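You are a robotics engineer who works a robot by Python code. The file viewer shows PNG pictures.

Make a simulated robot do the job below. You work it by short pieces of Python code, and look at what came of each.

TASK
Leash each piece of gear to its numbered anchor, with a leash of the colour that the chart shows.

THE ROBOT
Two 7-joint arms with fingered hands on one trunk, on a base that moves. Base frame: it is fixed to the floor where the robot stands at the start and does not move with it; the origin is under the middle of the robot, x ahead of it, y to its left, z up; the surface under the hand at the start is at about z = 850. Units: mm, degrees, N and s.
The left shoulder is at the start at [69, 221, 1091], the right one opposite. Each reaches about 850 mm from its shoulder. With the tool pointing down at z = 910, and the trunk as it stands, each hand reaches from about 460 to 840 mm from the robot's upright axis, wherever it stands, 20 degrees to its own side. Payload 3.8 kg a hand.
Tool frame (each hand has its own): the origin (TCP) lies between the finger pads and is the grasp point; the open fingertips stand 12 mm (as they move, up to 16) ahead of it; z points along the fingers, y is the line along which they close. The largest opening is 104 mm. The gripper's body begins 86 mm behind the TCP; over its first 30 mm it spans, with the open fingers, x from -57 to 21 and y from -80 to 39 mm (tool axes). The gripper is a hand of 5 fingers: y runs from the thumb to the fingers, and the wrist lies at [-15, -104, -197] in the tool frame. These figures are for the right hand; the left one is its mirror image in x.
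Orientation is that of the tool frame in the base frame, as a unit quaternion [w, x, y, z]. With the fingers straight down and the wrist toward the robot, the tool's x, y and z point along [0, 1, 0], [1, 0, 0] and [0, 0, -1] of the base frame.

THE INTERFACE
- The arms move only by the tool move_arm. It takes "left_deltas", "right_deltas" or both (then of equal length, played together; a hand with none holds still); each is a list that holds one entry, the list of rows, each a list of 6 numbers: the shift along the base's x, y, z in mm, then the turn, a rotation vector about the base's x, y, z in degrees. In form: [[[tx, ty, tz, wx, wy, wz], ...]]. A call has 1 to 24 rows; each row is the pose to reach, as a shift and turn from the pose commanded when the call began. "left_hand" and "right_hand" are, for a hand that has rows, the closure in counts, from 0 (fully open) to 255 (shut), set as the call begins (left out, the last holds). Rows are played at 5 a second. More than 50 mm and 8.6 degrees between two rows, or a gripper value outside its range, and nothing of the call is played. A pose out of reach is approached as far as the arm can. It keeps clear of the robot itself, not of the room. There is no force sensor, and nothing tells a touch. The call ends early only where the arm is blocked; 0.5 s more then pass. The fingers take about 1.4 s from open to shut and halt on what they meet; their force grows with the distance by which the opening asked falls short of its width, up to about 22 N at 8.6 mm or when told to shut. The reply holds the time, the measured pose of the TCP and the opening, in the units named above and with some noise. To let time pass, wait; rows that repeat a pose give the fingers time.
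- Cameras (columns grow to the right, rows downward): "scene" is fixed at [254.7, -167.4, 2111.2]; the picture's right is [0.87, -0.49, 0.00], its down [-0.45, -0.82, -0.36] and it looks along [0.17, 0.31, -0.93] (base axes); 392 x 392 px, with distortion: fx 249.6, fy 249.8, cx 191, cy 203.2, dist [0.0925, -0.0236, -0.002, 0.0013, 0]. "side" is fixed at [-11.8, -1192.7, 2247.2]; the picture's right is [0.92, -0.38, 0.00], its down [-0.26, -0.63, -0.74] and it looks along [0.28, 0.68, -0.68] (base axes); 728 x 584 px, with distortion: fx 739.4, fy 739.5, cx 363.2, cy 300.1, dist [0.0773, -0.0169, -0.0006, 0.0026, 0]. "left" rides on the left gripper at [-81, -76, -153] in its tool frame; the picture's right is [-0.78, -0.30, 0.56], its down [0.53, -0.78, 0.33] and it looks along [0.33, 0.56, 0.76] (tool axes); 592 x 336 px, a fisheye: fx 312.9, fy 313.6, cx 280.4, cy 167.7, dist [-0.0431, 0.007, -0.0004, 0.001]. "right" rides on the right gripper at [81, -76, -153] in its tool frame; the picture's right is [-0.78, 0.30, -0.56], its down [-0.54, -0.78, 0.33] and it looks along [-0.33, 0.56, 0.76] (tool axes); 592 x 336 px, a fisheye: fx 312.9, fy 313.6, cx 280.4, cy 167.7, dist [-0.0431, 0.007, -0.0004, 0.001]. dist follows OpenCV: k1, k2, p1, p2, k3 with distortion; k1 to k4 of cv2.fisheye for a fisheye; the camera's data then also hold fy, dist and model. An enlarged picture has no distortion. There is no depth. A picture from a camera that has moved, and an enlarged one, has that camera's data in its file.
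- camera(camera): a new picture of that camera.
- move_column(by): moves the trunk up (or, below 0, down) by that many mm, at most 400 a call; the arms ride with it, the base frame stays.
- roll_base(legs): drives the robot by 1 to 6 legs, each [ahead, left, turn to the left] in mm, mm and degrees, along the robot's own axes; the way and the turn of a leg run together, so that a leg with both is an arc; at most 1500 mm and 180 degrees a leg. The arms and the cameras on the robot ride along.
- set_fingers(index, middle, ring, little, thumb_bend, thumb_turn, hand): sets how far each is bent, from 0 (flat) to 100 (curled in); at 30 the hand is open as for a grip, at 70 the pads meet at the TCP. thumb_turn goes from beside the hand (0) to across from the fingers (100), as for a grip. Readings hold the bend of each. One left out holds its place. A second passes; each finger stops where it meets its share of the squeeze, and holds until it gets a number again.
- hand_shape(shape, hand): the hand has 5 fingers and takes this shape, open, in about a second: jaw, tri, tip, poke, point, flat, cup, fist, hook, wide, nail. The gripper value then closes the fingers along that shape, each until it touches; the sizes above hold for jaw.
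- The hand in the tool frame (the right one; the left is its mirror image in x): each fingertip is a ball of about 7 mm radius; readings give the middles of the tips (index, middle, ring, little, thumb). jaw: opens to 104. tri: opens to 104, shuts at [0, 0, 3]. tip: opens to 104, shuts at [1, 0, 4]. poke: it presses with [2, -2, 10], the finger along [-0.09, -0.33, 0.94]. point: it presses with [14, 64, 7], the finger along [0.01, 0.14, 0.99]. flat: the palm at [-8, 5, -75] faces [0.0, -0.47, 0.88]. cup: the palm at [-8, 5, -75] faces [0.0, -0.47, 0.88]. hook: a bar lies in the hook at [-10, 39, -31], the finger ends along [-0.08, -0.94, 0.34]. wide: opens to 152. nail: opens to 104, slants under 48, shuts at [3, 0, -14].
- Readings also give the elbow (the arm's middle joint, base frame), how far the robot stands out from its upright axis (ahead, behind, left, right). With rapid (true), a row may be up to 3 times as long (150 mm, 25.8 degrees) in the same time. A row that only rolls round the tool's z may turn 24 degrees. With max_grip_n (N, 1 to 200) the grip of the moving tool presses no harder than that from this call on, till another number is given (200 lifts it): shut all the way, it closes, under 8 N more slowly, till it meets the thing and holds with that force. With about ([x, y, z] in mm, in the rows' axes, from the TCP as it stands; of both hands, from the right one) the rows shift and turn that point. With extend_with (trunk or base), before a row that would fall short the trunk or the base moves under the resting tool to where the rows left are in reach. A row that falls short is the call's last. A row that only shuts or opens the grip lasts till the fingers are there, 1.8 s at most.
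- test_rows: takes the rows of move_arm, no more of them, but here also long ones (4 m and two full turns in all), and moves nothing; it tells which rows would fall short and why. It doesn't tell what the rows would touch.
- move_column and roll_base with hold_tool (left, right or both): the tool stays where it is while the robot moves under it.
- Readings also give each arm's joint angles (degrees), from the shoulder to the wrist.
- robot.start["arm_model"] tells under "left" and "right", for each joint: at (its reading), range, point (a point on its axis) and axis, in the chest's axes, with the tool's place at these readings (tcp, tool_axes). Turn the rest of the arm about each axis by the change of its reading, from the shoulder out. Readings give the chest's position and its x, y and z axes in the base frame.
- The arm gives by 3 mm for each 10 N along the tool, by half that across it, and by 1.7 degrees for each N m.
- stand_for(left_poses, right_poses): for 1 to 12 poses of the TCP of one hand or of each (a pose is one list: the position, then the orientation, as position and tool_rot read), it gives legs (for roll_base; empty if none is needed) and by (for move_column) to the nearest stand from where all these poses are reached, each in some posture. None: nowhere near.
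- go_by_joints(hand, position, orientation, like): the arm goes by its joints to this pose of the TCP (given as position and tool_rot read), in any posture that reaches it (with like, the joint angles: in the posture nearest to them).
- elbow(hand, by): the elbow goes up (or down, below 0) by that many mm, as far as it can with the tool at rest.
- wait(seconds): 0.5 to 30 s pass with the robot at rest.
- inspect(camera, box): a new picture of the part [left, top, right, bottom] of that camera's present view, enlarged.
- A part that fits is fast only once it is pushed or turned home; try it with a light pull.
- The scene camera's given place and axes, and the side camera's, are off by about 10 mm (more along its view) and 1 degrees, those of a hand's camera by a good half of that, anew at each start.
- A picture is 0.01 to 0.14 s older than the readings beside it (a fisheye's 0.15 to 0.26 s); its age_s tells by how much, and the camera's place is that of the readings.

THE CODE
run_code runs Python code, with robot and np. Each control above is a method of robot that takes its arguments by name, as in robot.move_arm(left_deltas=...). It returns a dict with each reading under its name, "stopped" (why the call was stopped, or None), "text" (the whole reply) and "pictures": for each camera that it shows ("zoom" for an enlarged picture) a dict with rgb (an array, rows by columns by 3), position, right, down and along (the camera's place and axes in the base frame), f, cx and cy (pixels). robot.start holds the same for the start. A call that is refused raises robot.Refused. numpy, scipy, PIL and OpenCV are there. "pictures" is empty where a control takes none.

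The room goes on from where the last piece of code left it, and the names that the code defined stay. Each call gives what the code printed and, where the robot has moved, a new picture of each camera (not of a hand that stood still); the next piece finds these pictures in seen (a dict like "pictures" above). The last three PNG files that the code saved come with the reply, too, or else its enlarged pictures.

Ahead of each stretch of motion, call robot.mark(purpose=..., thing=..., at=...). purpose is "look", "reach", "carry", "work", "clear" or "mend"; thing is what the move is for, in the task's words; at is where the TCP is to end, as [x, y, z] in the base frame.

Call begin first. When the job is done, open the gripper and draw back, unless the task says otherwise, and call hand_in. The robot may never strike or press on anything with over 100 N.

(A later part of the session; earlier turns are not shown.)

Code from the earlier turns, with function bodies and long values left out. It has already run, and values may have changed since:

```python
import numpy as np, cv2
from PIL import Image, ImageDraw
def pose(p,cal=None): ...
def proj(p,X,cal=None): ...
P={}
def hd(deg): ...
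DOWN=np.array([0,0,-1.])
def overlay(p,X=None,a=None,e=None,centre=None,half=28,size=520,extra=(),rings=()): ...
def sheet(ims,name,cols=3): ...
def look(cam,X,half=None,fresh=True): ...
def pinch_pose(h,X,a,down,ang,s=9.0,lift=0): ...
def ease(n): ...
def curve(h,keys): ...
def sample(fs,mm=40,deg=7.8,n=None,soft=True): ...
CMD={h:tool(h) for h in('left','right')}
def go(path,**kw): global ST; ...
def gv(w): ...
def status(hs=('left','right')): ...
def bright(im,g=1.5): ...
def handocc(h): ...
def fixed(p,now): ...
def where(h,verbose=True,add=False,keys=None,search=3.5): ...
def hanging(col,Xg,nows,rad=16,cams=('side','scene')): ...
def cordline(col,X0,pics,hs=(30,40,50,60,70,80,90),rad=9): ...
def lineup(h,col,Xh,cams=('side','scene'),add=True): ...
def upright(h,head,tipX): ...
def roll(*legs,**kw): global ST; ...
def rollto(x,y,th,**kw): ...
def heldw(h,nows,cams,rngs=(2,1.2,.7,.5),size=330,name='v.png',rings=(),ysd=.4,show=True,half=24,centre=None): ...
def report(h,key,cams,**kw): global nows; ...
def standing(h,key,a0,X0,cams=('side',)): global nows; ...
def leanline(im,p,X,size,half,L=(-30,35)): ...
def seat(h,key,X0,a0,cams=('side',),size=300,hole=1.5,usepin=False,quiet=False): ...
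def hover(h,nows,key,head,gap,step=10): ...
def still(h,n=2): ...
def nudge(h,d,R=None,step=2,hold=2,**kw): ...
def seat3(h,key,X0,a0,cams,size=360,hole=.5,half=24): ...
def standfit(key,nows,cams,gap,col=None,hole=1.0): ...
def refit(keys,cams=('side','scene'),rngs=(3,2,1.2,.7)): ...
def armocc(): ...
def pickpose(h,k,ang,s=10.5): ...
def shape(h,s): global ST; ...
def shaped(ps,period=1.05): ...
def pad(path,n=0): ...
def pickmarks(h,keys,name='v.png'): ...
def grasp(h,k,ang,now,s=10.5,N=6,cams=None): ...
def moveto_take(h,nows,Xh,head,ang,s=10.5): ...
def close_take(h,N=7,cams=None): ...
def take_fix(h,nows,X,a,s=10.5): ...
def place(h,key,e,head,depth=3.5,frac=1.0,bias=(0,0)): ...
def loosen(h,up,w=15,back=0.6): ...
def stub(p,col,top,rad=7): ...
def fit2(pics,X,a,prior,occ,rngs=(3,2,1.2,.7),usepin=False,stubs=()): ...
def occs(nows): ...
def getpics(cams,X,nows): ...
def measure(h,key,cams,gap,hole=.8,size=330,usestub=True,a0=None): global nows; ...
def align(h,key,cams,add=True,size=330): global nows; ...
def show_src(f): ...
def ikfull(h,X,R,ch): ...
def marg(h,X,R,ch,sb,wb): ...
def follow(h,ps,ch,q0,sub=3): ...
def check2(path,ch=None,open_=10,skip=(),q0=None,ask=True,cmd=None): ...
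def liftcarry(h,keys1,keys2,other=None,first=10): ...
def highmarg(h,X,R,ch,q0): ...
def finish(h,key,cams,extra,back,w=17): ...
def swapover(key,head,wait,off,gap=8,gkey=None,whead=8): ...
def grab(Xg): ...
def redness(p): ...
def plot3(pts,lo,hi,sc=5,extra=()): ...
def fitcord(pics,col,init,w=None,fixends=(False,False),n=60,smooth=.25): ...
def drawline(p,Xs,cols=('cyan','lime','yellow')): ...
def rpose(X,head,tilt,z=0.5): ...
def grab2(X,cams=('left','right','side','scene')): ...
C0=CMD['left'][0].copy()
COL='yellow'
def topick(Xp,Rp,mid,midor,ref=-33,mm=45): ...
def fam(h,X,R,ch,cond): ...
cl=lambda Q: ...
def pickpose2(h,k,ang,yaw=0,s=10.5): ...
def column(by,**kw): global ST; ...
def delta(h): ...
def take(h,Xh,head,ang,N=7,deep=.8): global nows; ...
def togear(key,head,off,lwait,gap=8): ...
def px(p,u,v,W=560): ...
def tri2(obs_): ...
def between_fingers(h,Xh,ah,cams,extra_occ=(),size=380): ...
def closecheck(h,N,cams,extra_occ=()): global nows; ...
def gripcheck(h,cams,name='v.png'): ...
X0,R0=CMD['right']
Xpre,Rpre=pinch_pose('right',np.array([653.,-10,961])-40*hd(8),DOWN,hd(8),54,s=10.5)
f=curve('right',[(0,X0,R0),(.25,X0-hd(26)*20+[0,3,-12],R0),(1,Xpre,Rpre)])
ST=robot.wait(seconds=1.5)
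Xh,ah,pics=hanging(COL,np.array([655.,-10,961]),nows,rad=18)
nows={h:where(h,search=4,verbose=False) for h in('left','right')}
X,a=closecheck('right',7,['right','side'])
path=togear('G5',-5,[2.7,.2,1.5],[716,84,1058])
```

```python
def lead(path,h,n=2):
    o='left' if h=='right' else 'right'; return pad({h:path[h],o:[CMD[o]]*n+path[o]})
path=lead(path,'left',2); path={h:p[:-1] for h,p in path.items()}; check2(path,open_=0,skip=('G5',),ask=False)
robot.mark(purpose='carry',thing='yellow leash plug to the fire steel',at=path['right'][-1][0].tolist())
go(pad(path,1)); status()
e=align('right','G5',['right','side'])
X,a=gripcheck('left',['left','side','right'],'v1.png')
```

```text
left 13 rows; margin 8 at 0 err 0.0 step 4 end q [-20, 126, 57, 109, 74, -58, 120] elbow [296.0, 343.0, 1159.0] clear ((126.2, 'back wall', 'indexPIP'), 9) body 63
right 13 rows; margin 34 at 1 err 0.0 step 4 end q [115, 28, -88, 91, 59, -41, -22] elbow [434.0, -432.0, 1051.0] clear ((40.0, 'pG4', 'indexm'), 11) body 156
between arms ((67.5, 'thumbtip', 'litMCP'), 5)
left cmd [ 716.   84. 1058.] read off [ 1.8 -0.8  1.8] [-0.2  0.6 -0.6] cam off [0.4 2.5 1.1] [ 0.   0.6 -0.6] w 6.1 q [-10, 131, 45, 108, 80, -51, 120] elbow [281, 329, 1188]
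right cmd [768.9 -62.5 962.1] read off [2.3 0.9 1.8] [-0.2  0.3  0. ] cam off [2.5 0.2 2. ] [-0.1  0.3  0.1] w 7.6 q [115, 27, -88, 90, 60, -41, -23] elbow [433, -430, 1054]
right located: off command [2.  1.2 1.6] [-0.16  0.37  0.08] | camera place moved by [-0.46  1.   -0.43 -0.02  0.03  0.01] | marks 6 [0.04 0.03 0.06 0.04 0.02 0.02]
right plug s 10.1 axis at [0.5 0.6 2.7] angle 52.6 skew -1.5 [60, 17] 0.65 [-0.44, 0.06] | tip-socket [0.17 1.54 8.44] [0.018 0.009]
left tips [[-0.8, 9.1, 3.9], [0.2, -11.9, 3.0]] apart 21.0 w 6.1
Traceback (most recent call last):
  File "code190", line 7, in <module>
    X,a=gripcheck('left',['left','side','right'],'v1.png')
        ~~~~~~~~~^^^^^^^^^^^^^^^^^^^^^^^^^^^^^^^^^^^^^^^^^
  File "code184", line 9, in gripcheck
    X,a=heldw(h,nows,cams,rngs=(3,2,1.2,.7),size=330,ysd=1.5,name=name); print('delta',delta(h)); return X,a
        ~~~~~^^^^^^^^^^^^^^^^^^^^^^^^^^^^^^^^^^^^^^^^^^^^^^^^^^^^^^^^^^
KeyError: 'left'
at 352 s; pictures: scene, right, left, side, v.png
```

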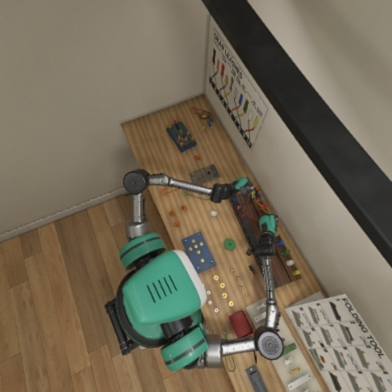

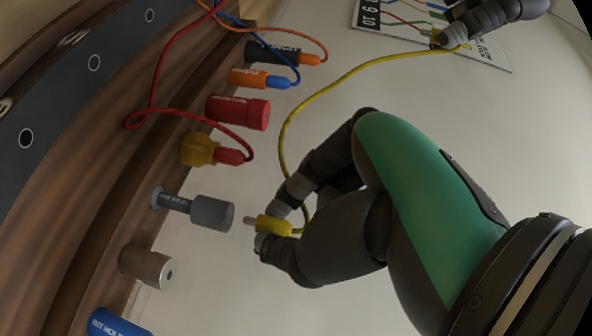

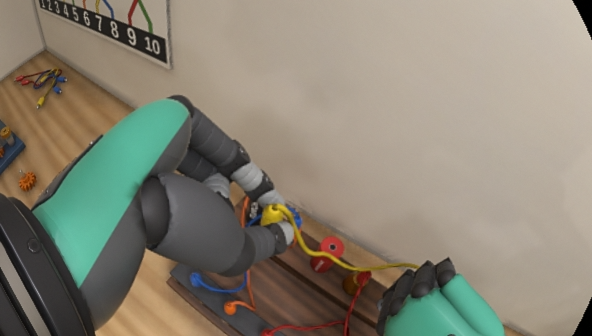

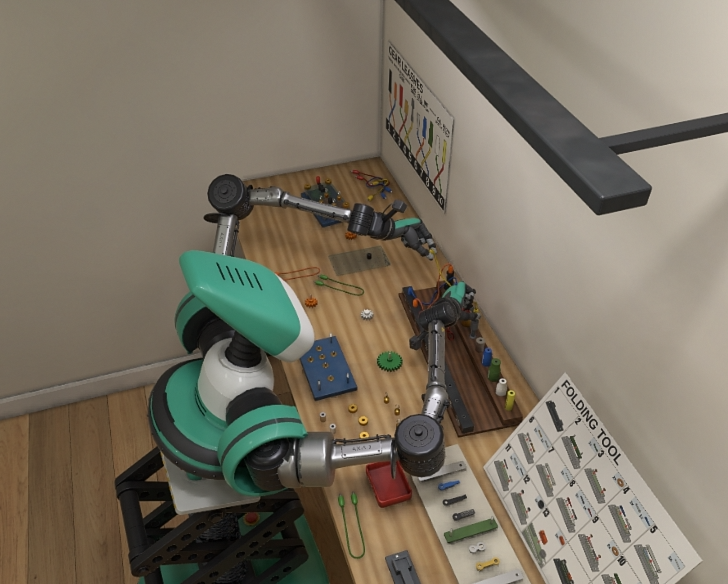

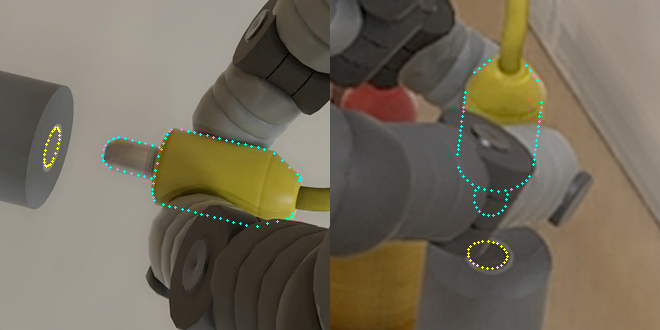

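```python
HEAD=-5
def lineandfeed(h,key,head,cams,depth=3.5,gap=2.0):
    hover(h,nows,key,head,gap)
    e=align(h,key,cams); Image.open('v.png').save('v1.png')
    if np.linalg.norm(e[:2])>1.6 or not -1.5<e[2]<5: print('look first'); return e,None
    robot.mark(purpose='work',thing=COL+' leash plug into '+NAME[key],at=(CMD[h][0]+[0,0,-e[2]-depth]).round(1).tolist())
    c=CMD[h]; d=np.r_[-e[:2],0]; tot=e[2]+depth; n=int(np.ceil(tot/1.9))+1
    zs=list(-tot*np.array(ease(n))); zs[0]=max(zs[0],-max(e[2]-.8,0))
    go({h:[(c[0]+d+[0,0,z],c[1]) for z in zs+[zs[-1]]*2]})
    return measure(h,key,cams,8.0)
NAME={f'A{i}':f'anchor {i}' for i in range(1,11)}; NAME.update(zip([f'G{i}' for i in range(1,11)],['the torch','the whistle','the match case','the compass','the fire steel','the pill case','the bit holder','the monocular','the oil bottle','the glow stick']))
X,a=lineandfeed('right','G5',HEAD,['right','side'])
```

```text
right located: off command [ 1.  -0.5  1.1] [-0.16  0.23 -0.1 ] | camera place moved by [-0.29 -0.99 -0.27 -0.05  0.03 -0.01] | marks 5 [0.06 0.04 0.08 0.03 0.  ]
right plug s 10.2 axis at [0.4 0.7 2.8] angle 52.6 skew -1.7 [59, 16] 0.63 [-0.53, 0.06] | tip-socket [-0.8  -1.74  1.36] [ 0.001 -0.004]
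look first
at 354 s; pictures: scene, right, side, v.png, v1.png
```

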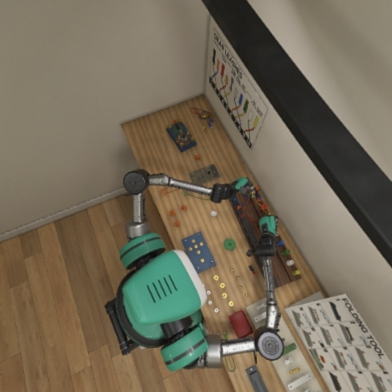

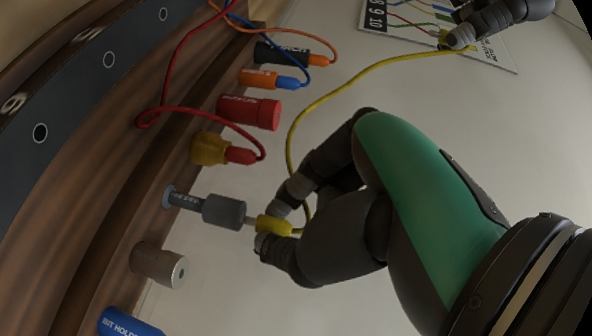

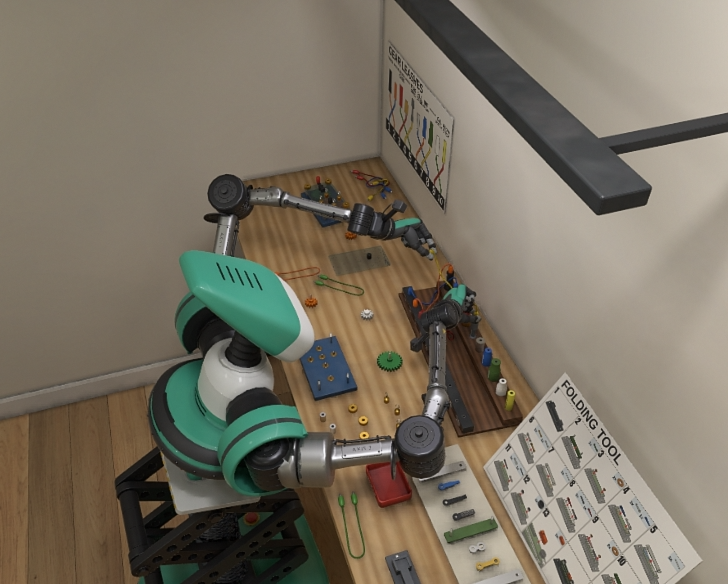

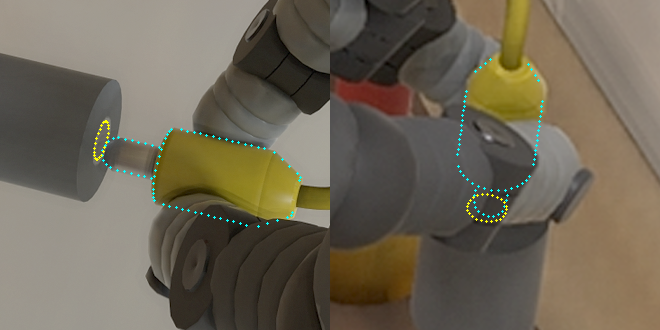

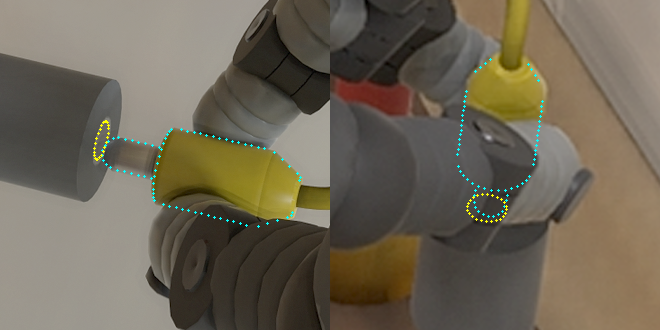

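```python
def feed(h,key,e,cams,depth=3.5,gain=.8):
    robot.mark(purpose='work',thing=COL+' leash plug into '+NAME[key],at=(CMD[h][0]+[0,0,-e[2]-depth]).round(1).tolist())
    c=CMD[h]; d=np.r_[-e[:2]*gain,0]; tot=e[2]+depth; n=int(np.ceil(tot/1.9))+1
    zs=list(-tot*np.array(ease(n)))
    if np.linalg.norm(d)>.8: zs=[-max(e[2]-1.2,0)*.5]+zs
    go({h:[(c[0]+d+[0,0,z],c[1]) for z in zs+[zs[-1]]*2]})
    return measure(h,key,cams,8.0)
X,a=feed('right','G5',X,['right','side'])
```

```text
G5 face-socket [0.3 0.1 8.6] axis [ 0.014 -0.009] | pinch-socket [ 0.8  0.4 18.3] s 9.7 axis-pinch [-0.6 -0.2 -0. ] | hand off [ 1.4 -0.   2.7] [41, 18] stubs 1 0.57 [-0.77, 0.05]
at 355 s; pictures: scene, right, side, v.png
```

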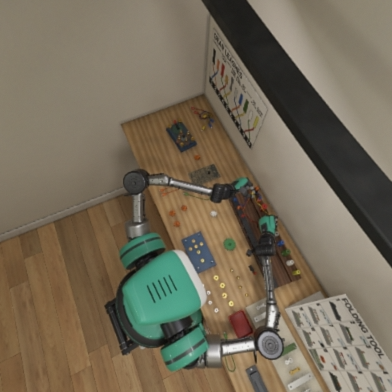

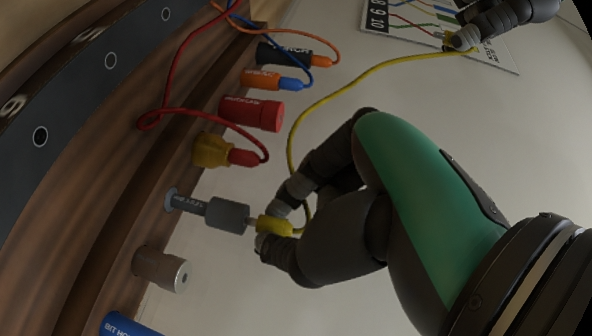

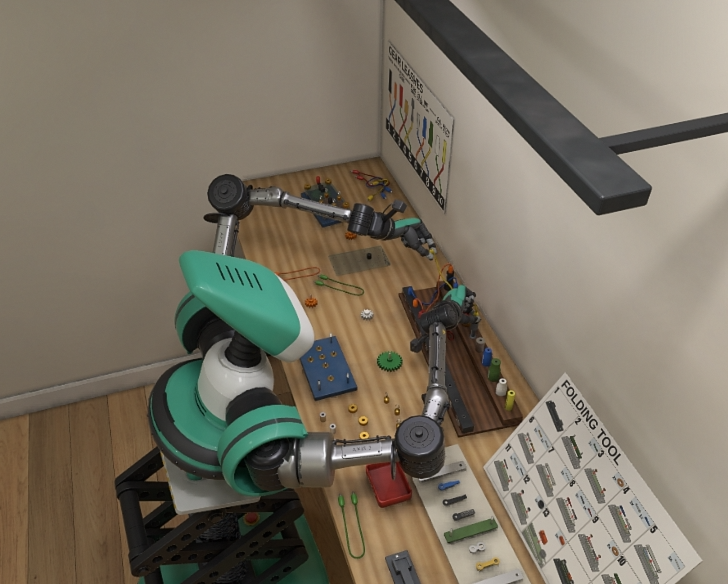

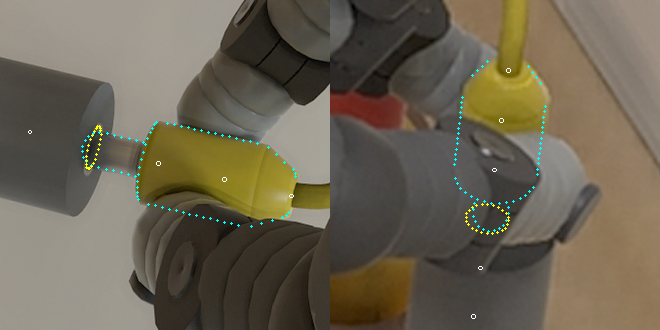

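```python
nudge('right',np.array([0.2,-.2,-2.0]),step=1.2,hold=1)
X,a=measure('right','G5',['right','side'],8.0)
def toshoulder(h,key,cams,X,a,free,w=15):
    """loosen and go to the shoulder of the standing plug; free: the hand's offset from the command when it rises unloaded"""
    off=nows[h][0]-CMD[h][0]; tgt=P[key]+[.5*(h=='right'),0,(X[2]-P[key][2])+22.0]; up=tgt-measure.m-(np.array(free)-off); up[2]-=.8
    print('up',up.round(1)); loosen(h,up,w=w,back=.8); return measure(h,key,cams,X[2]-P[key][2])
if X[2]-P['G5'][2]<8.35: X,a=toshoulder('right','G5',['right','side'],X,a,[2.2,.3,.8])
```

```text
G5 face-socket [ 0.3 -0.5  7.5] axis [ 0.009 -0.017] | pinch-socket [ 1.2 -0.1 16.7] s 9.1 axis-pinch [-1.  -0.3 -0. ] | hand off [ 1.6 -0.2  3. ] [41, 16] stubs 1 0.51 [-0.05, 0.06]
up [-1.4 -0.5 14.3]
G5 face-socket [0.4 0.4 7.5] axis [-0.007 -0.043] | pinch-socket [-0.1 -1.1 30. ] s 22.4 axis-pinch [ 0.6  2.4 -0.1] | hand off [ 1.6 -0.8  1.3] [55, 1] stubs 1 0.42 [-0.19, 0.04]
at 359 s; pictures: scene, right, side, v.png
```

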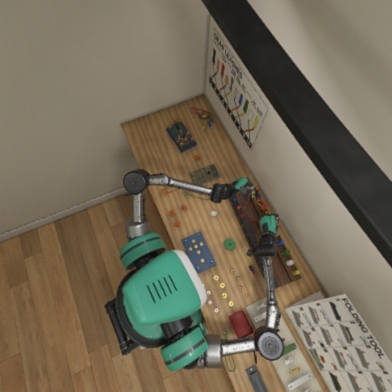

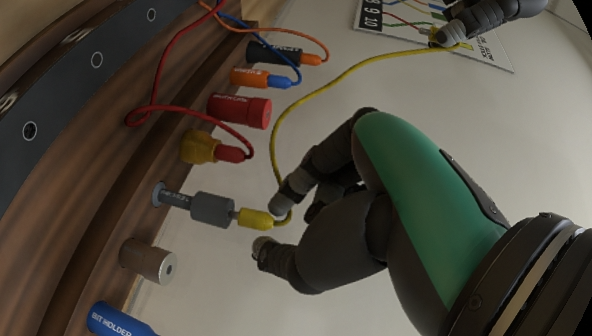

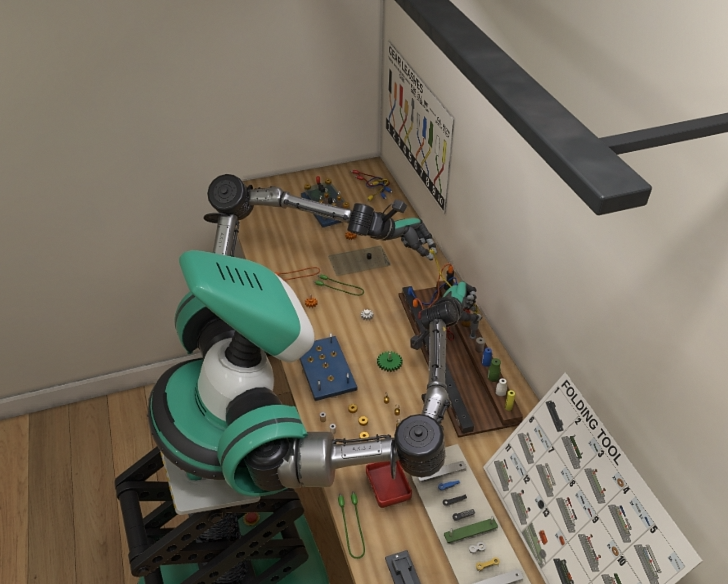

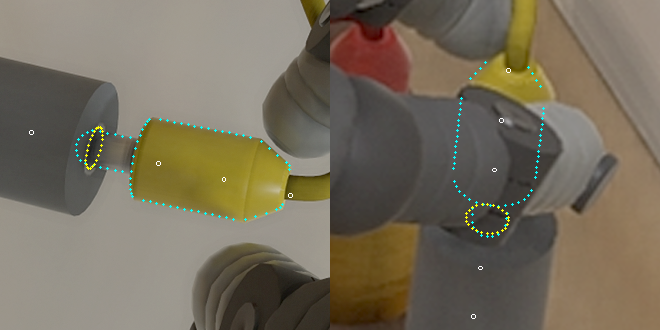

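```python
def shoulder(h,key,cams,d,push,gap):
    global C0
    if np.linalg.norm(d)>.7: nudge(h,np.array(d,float),hold=1)
    go({h:still(h,1)},**{h+'_hand':255},max_grip_n=10); print(ST[h+'_fingertips'][::4],ST[h+'_grip_width']); C0=CMD[h][0].copy()
    return press(h,key,cams,push,gap)
def press(h,key,cams,push,gap,hole=None):
    nudge(h,np.array(push,float),step=2.2,hold=2)
    r=measure(h,key,cams,gap,hole=hole or(1.6 if key[0]=='G' else .8)); print(ST[h+'_fingertips'][::4],ST[h+'_grip_width'],(CMD[h][0]-C0).round(1)); return r
X,a=shoulder('right','G5',['right','side'],[1.7,1.6,-.5],[.3,-1.3,-8.0],5)
```

```text
[[1.0, 8.4, 3.9], [0.1, -11.9, 2.0]] 9.2
G5 face-socket [ 1.2 -1.1  5.4] axis [ 0.021 -0.061] | pinch-socket [ 0.7  0.7 26.8] s 21.5 axis-pinch [ 0.1 -0.5  0. ] | hand off [0.4 0.7 6.6] [45, 0] stubs 1 0.37 [0.87, 0.02]
[[2.2, 7.3, 3.9], [-0.5, -9.9, 1.7]] 5.3 [ 0.3 -1.3 -8. ]
at 362 s; pictures: scene, right, side, v.png
```

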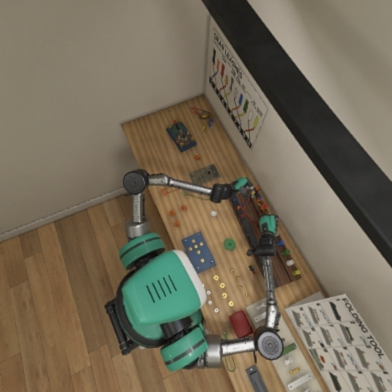

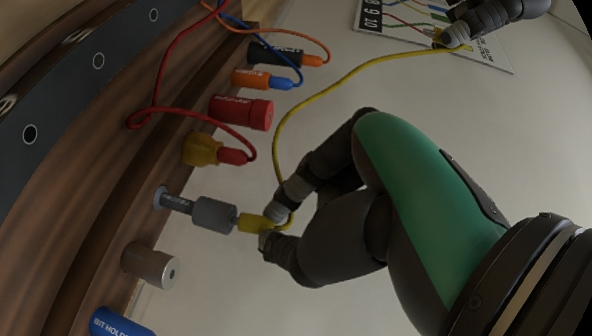

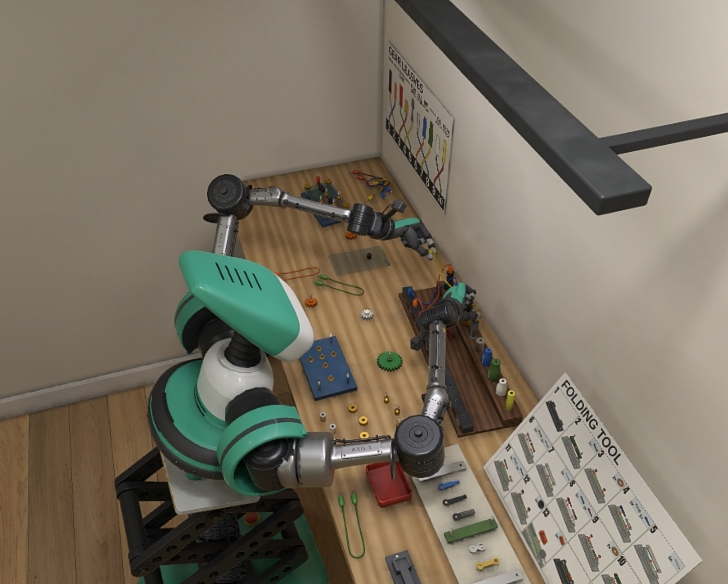

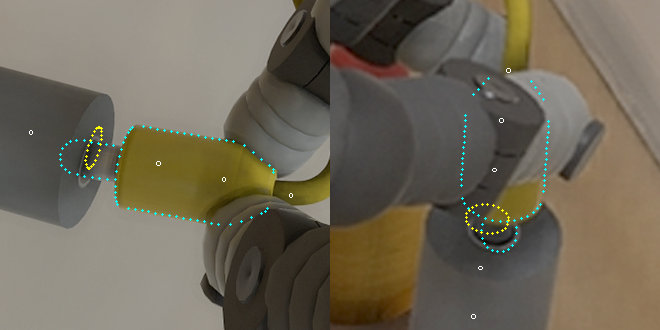

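```python
nudge('right',np.array([1.5,-2.4,-1.0]),step=1.6,hold=0)
X,a=press('right','G5',['right','side'],[.5,-.5,-6.5],1.0,hole=2.5)
```

```text
G5 face-socket [ 1.9 -1.9  5.4] axis [ 0.016 -0.048] | pinch-socket [ 1.5 -0.6 25.7] s 20.4 axis-pinch [ 0.1 -0.3  0. ] | hand off [-0.8  2.3 12.9] [46, 0] stubs 0 0.4 [1.14, 0.01]
[[1.6, 9.3, 3.5], [-1.9, -10.3, 1.6]] 5.3 [  2.3  -4.2 -15.5]
at 364 s; pictures: scene, side, v.png
```

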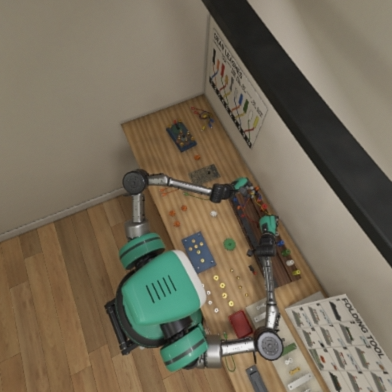

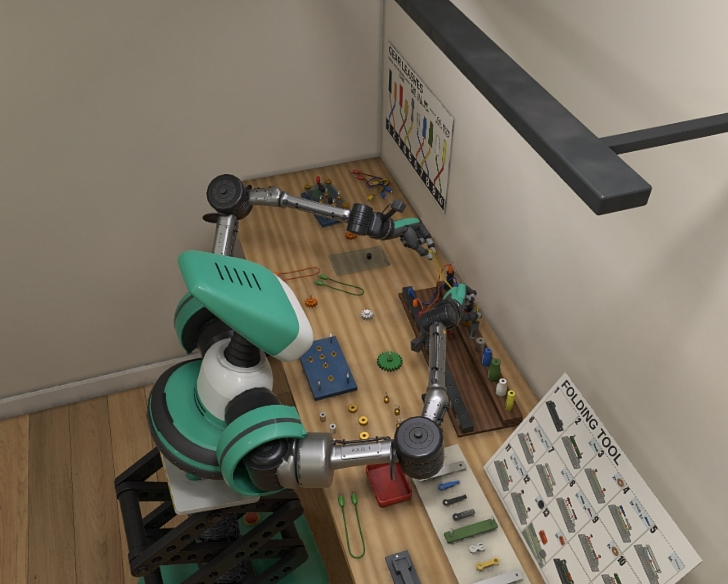

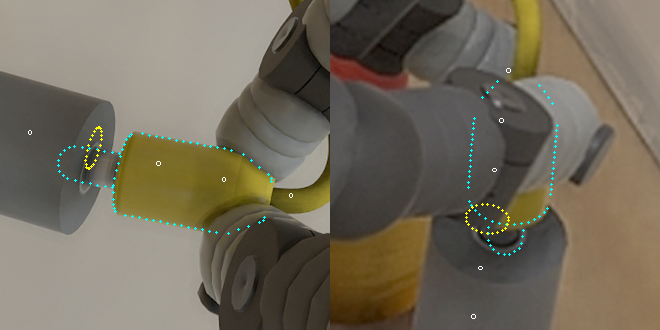

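```python
nudge('right',np.array([1.4,-3.4,0]),step=1.3,hold=2)
X,a=measure('right','G5',['right','side'],3.0,hole=3); print(ST['right_fingertips'][::4],(CMD['right'][0]-C0).round(1))
```

```text
G5 face-socket [ 3.6 -2.8  4.7] axis [-0.009 -0.01 ] | pinch-socket [ 3.  -2.4 25.1] s 20.4 axis-pinch [ 0.8 -0.2 -0. ] | hand off [-0.7  3.8 12.3] [46, 0] stubs 1 0.38 [0.33, 0.01]
[[1.6, 9.3, 3.5], [-1.9, -10.3, 1.6]] [  3.7  -7.6 -15.5]
at 365 s; pictures: scene, side, v.png
```

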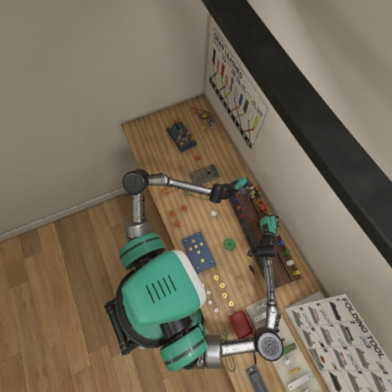

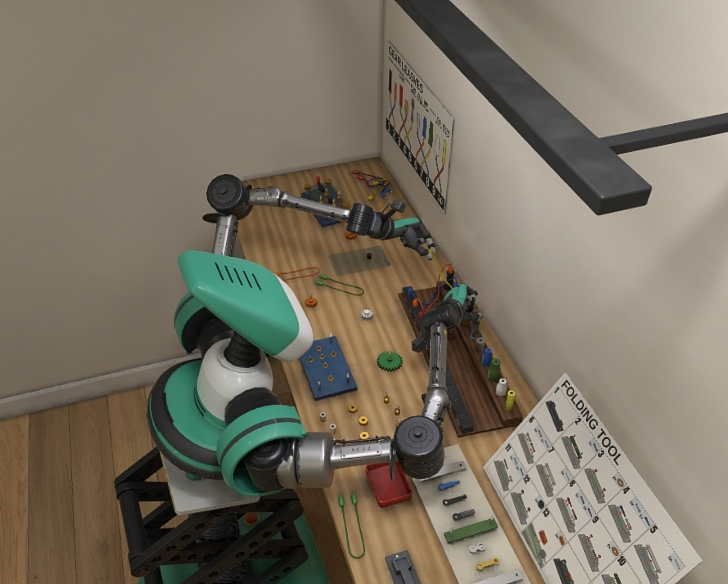

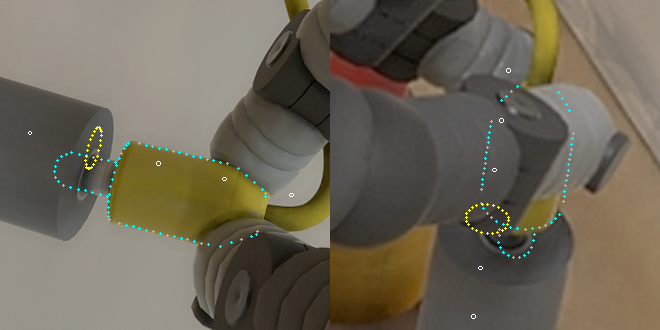

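```python
nudge('right',np.array([-2.4,4.0,0]),step=1.0,hold=2)
X,a=measure('right','G5',['right','side'],2.5,hole=3); print(ST['right_fingertips'][::4],(CMD['right'][0]-C0).round(1))
```

```text
G5 face-socket [ 2.5 -1.4  4.2] axis [-0.009  0.014] | pinch-socket [ 1.6 -1.2 22.2] s 18.0 axis-pinch [ 1.  -0.4 -0. ] | hand off [0.3 1.1 9.5] [43, 0] stubs 1 0.46 [-0.15, 0.01]
[[1.6, 9.3, 3.5], [-4.5, -8.8, 2.1]] [  1.3  -3.6 -15.5]
at 366 s; pictures: scene, side, v.png
```

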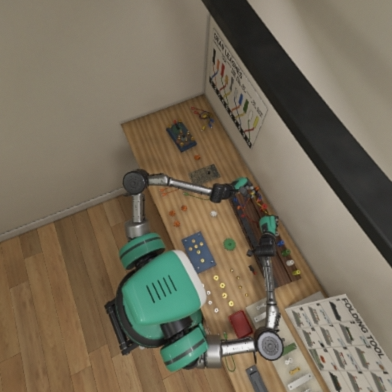

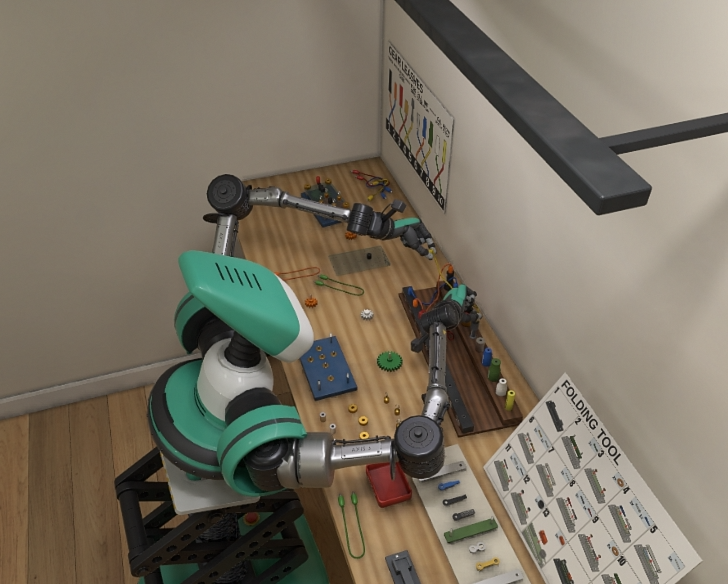

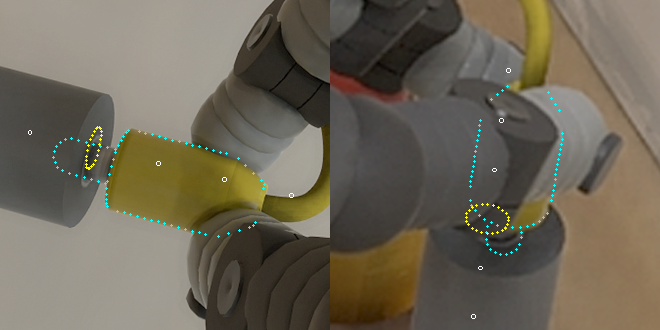

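```python
robot.mark(purpose='mend',thing='yellow leash plug in the fire steel',at=(P['G5']+[0,0,29]).tolist())
X0,R0=CMD['right']; U=X0+[-1.9,2.9,7.5]
go({'right':[(X0+(U-X0)*t,R0) for t in(.35,.8,1)]})
go({'right':[(U,R0)]*2+[(U+[0,0,z],R0) for z in(2.5,5.2,5.2,5.2)]},right_hand=gv(15),max_grip_n=6)
X,a=measure('right','G5',['right','side'],4.2); print(ST['right_fingertips'][::4])
```

```text
G5 face-socket [ 0.5 -0.2  4.3] axis [-0.014  0.001] | pinch-socket [ 0.9  1.4 27.8] s 23.5 axis-pinch [-0.  -1.6 -0. ] | hand off [1.5 0.8 2.4] [55, 0] stubs 1 0.35 [-1.08, 0.04]
[[1.0, 15.0, 3.4], [-0.6, -16.9, 2.9]]
at 369 s; pictures: scene, right, side, v.png
```

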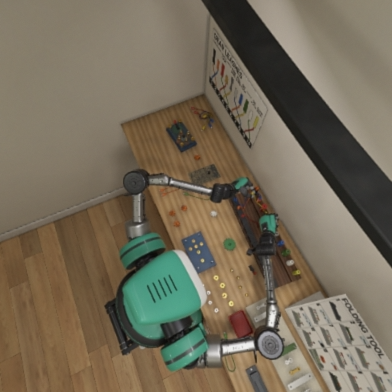

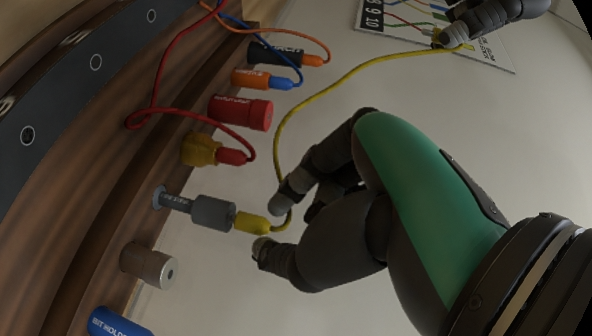

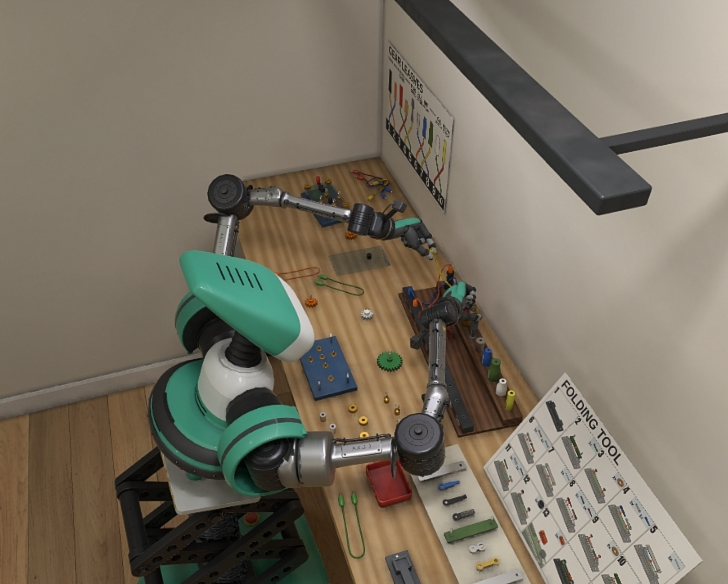

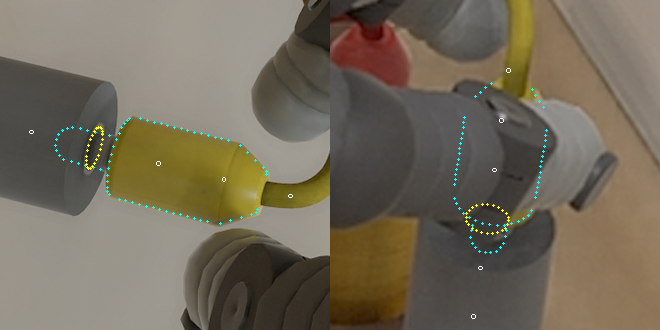

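```python
robot.mark(purpose='work',thing='yellow leash plug into the fire steel',at=(P['G5']+[0,0,24]).tolist())
nudge('right',np.array([-.2,-1.4,-.9]),hold=1)
go({'right':still('right',1)},right_hand=255,max_grip_n=13); print(ST['right_fingertips'][::4]); C0=CMD['right'][0].copy()
X,a=press('right','G5',['right','side'],[1.2,-1.4,-8.5],2.5,hole=2.5)
```

```text
[[1.7, 8.1, 3.7], [-0.2, -8.7, 3.9]]
G5 face-socket [ 0.6 -5.8  0.7] axis [0.009 0.104] | pinch-socket [ 1.1 -1.2 22.5] s 21.2 axis-pinch [-0.8 -6.8 -0.7] | hand off [0.7 1.  6.4] [45, 30] stubs 0 0.48 [-0.77, 0.02]
[[2.1, 3.2, 2.7], [-9.3, -1.9, 0.5]] 0.0 [ 1.2 -1.4 -8.5]
at 374 s; pictures: scene, right, side, v.png
```

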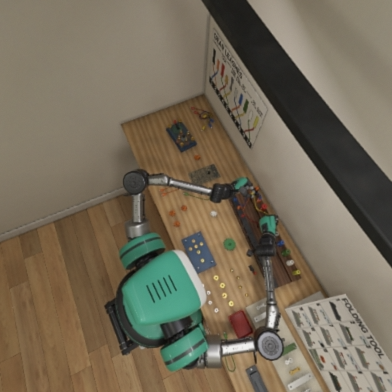

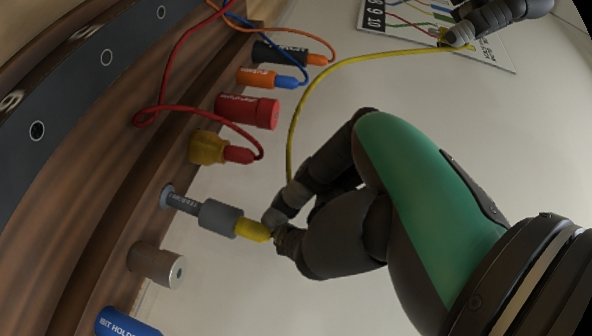

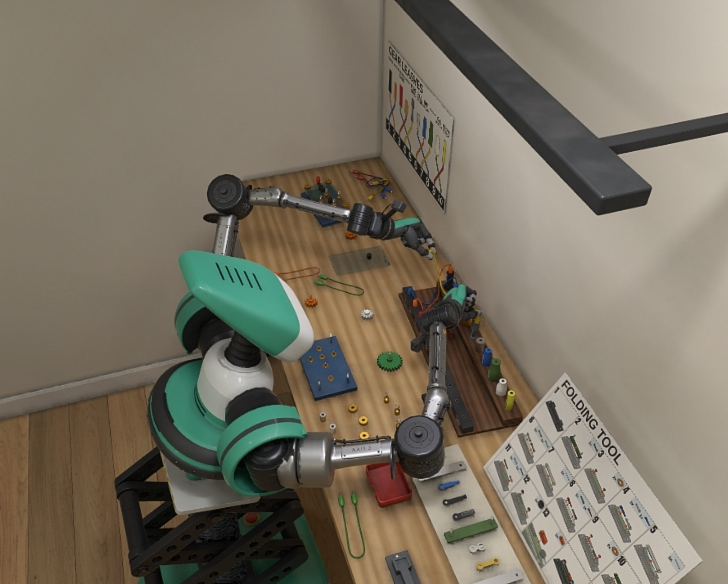

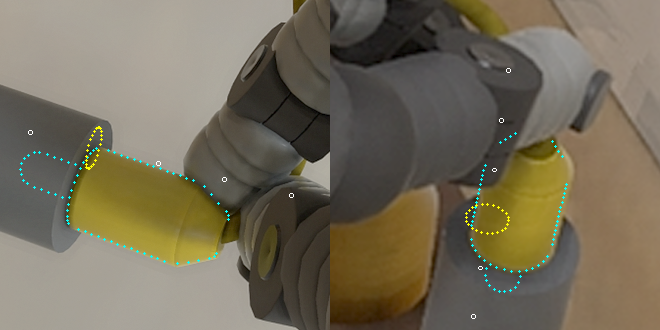

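```python
robot.mark(purpose='clear',thing='yellow leash plug in the fire steel',at=(CMD['right'][0]+[-25,0,40]).tolist())
X0,R0=CMD['right']; U=X0+[-1.0,1.0,7.5]
go({'right':[(X0+(U-X0)*t,R0) for t in(.4,.8,1,1,1,1)]},right_hand=gv(22),max_grip_n=6)
X,a=measure('right','G5',['right','side'],.5,hole=2); print(ST['right_fingertips'][::4])
nows={h:where(h,search=4,verbose=False) for h in('left','right')}
Xl,al=gripcheck('left',['left','side','right'],'v1.png')
```

```text
G5 face-socket [-2.5  4.7  5.1] axis [0.054 0.28 ] | pinch-socket [ 0.6  1.5 28.6] s 23.3 axis-pinch [-4.4 -3.4 -1.2] | hand off [1.2 2.7 5.1] [22, 8] stubs 0 1.06 [0.8, 0.01]
[[-0.1, 18.1, 3.8], [-0.7, -18.1, 1.5]]
left tips [[-0.8, 9.1, 3.9], [0.2, -11.9, 3.0]] apart 21.0 w 6.0
left plug: face [9.46 1.46 8.37] s 10.4 axis at [2.1 1.3 1. ] angle -45.2 skew 0.9 | n [27, 16, 43] rms 0.93 sd [0.07 0.09 0.08] bias [0.2  0.02 0.35]
delta -3.1
at 375 s; pictures: scene, right, side, v.png, v1.png
```

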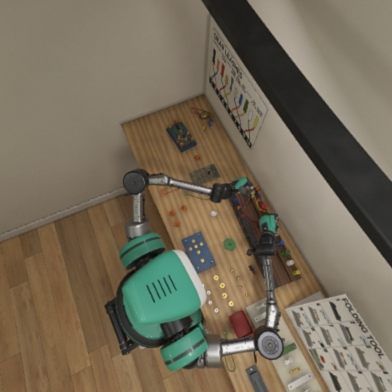

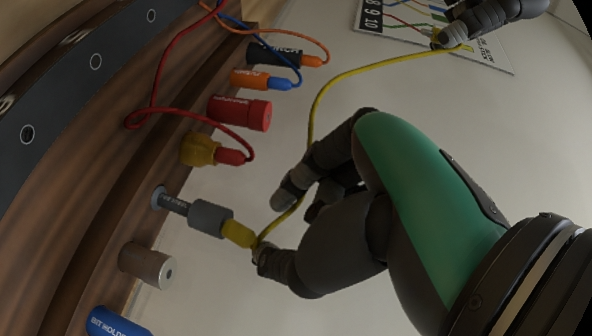

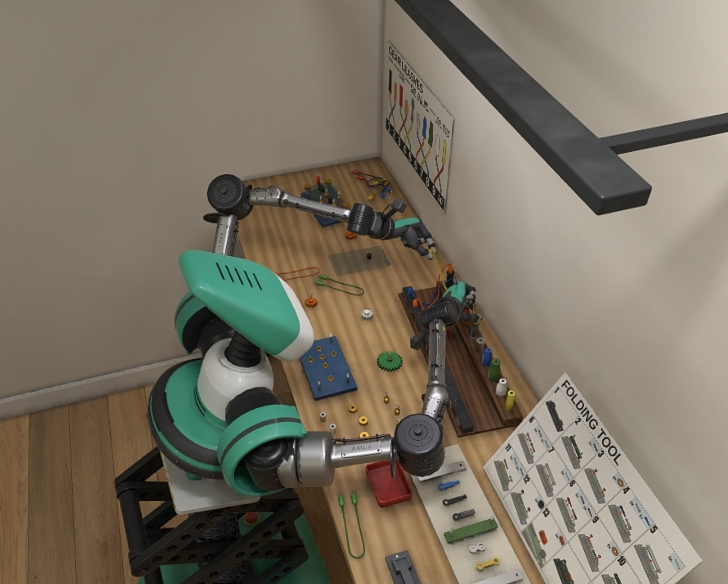

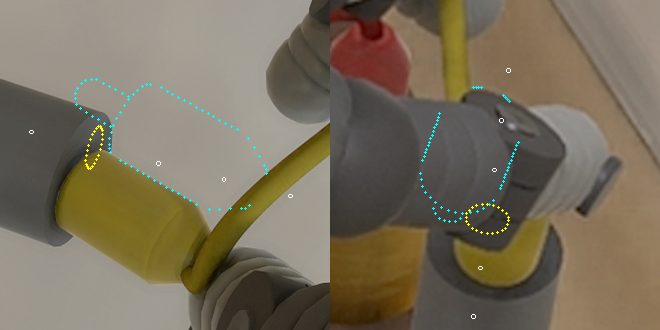

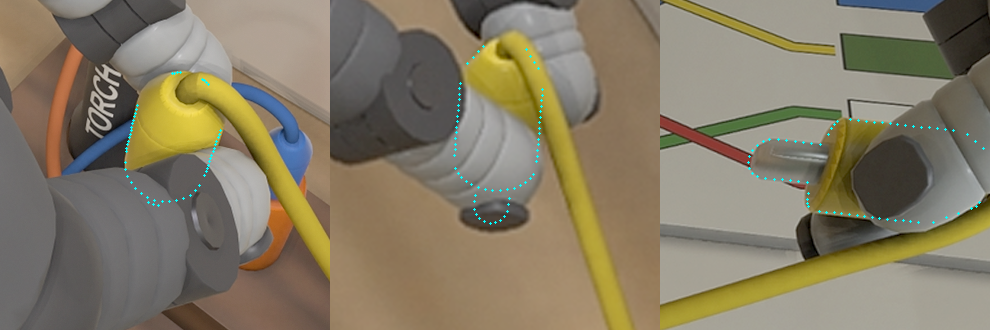

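```python
X0,R0=CMD['right']
go({'right':[(X0+d,R0) for d in(np.array([0,2,3.]),np.array([0,3,8.]),np.array([-2,3,13.]),np.array([-2,3,13.]),np.array([-2,3,13.]),np.array([-2,3,13.]))]})
X,a=measure('right','G5',['right','side'],.5,hole=2); print(ST['right_fingertips'][::4])
```

```text
G5 face-socket [-1.6 -0.4  2.1] axis [0.036 0.055] | pinch-socket [-0.2  0.8 38.1] s 35.9 axis-pinch [-2.7 -3.2 -0.3] | hand off [ 2.4 -1.   1.6] [55, 5] stubs 0 0.35 [0.01, 0.02]
[[-0.1, 18.1, 3.8], [0.7, -19.1, 2.5]]
at 377 s; pictures: scene, right, side, v.png
```

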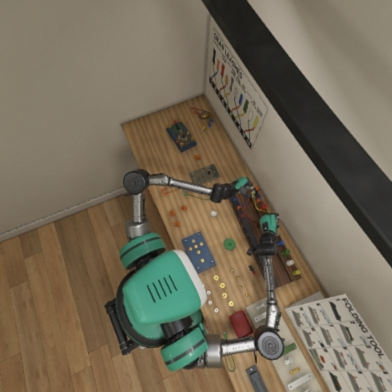

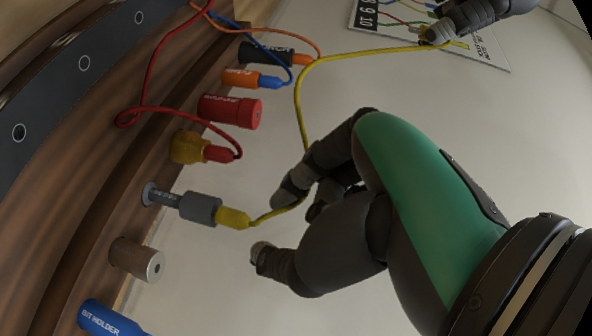

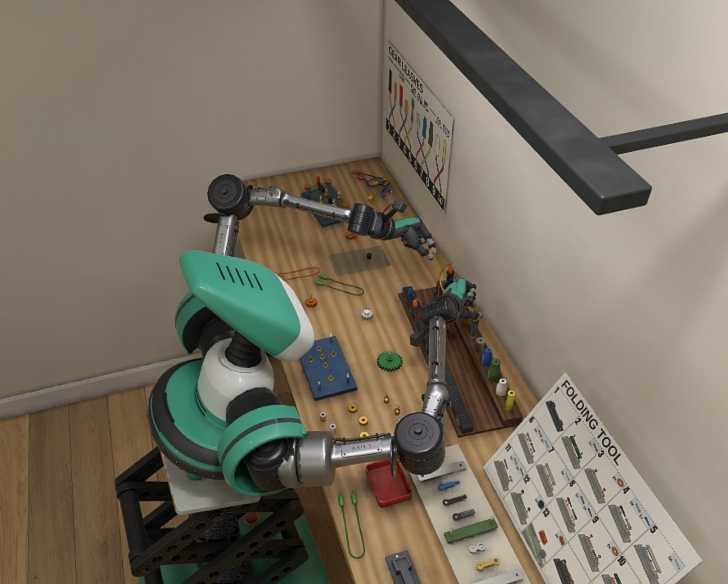

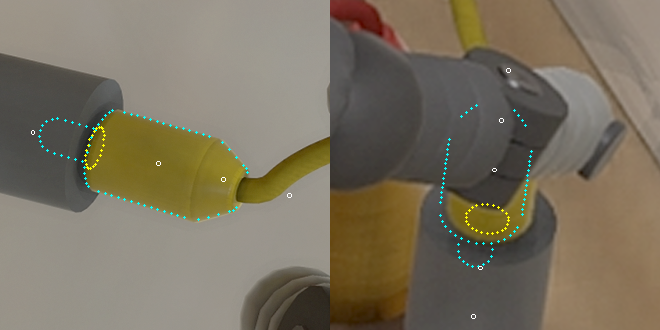

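```python
def closeup(cam,X,half_mm=14,size=480,now=None,marks=()):
    p=look(cam,X,half=dict(side=48,scene=33,left=50,right=50)[cam])
    if p is None: return None
    if now is not None: p=fixed(p,now)
    C,R=pose(p); sc=p['f']/((X-C)@R[:,2]); u,v=proj(p,X); r=half_mm*sc
    im=bright(Image.fromarray(p['rgb']).transform((size,size),Image.EXTENT,(u-r+.5,v-r+.5,u+r+.5,v+r+.5),Image.BICUBIC)); d=ImageDraw.Draw(im)
    for Xs,c in marks:
        for uu,vv in proj(p,Xs): x,y=(uu-u+r)/(2*r)*size,(vv-v+r)/(2*r)*size; d.ellipse([x-1,y-1,x+1,y+1],fill=c)
    return im
def circ(X,r,n=40): t=np.linspace(0,2*np.pi,n,endpoint=False); return X+r*np.c_[np.cos(t),np.sin(t),0*t]
ims=[]
for k,rr in(('G5',9),('G4',8),('G1',10)):
    ims.append(closeup('right',P[k]+[0,0,2],now=nows['right'],marks=[(circ(P[k],rr),'cyan'),(circ(P[k],6),'red')]))
ims.append(closeup('side',P['G5']+[0,0,2],marks=[(circ(P['G5'],9),'cyan'),(circ(P['G5'],6),'red')]))
pl2=closeup('left',P['G5']+[0,0,2],now=nows['left'],marks=[(circ(P['G5'],9),'cyan'),(circ(P['G5'],6),'red')]) if 'left' in nows else None
sheet([i for i in ims+[pl2] if i is not None],'v.png',3)
```

```text
at 377 s; pictures: v.png
```

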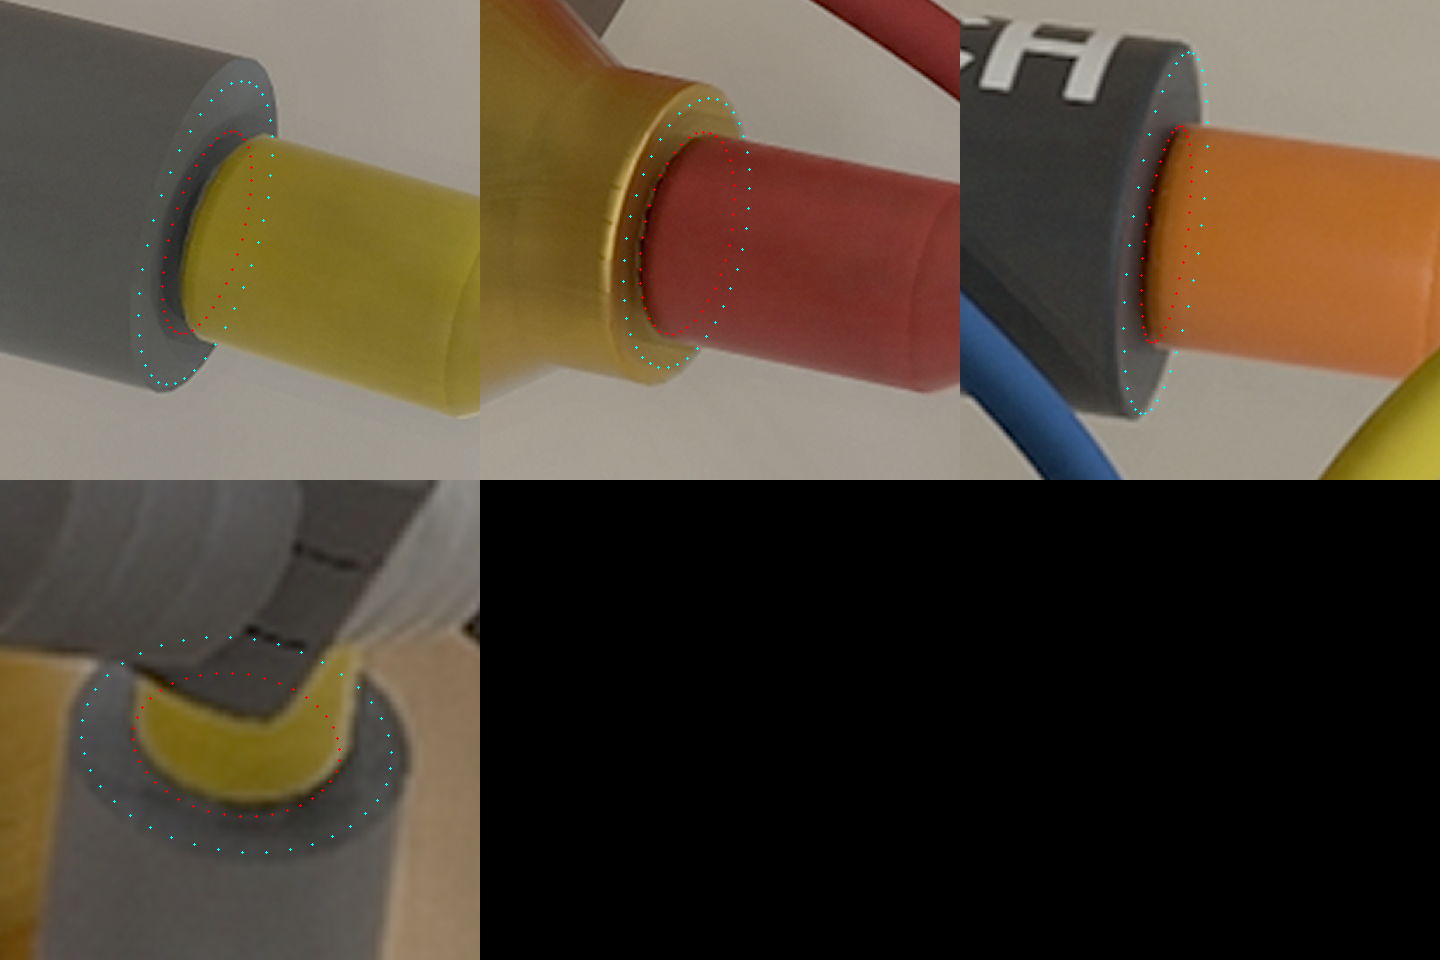

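```python
robot.mark(purpose='mend',thing='yellow leash plug in the fire steel',at=(P['G5']+[0,0,25]).tolist())
nudge('right',np.array([.9,-1.7,-14.6]),step=5,hold=2)
X,a=measure('right','G5',['right','side'],1.3,hole=.6); print(ST['right_fingertips'][::4])
```

```text
G5 face-socket [0.2 0.1 1.5] axis [0.014 0.048] | pinch-socket [ 0.7  0.2 23.3] s 21.7 axis-pinch [-0.9 -1.2 -0.1] | hand off [2.4 0.1 1.3] [55, 1] stubs 1 0.45 [-1.72, 0.05]
[[-0.1, 18.1, 3.8], [0.7, -19.1, 2.5]]
at 378 s; pictures: scene, right, side, v.png
```

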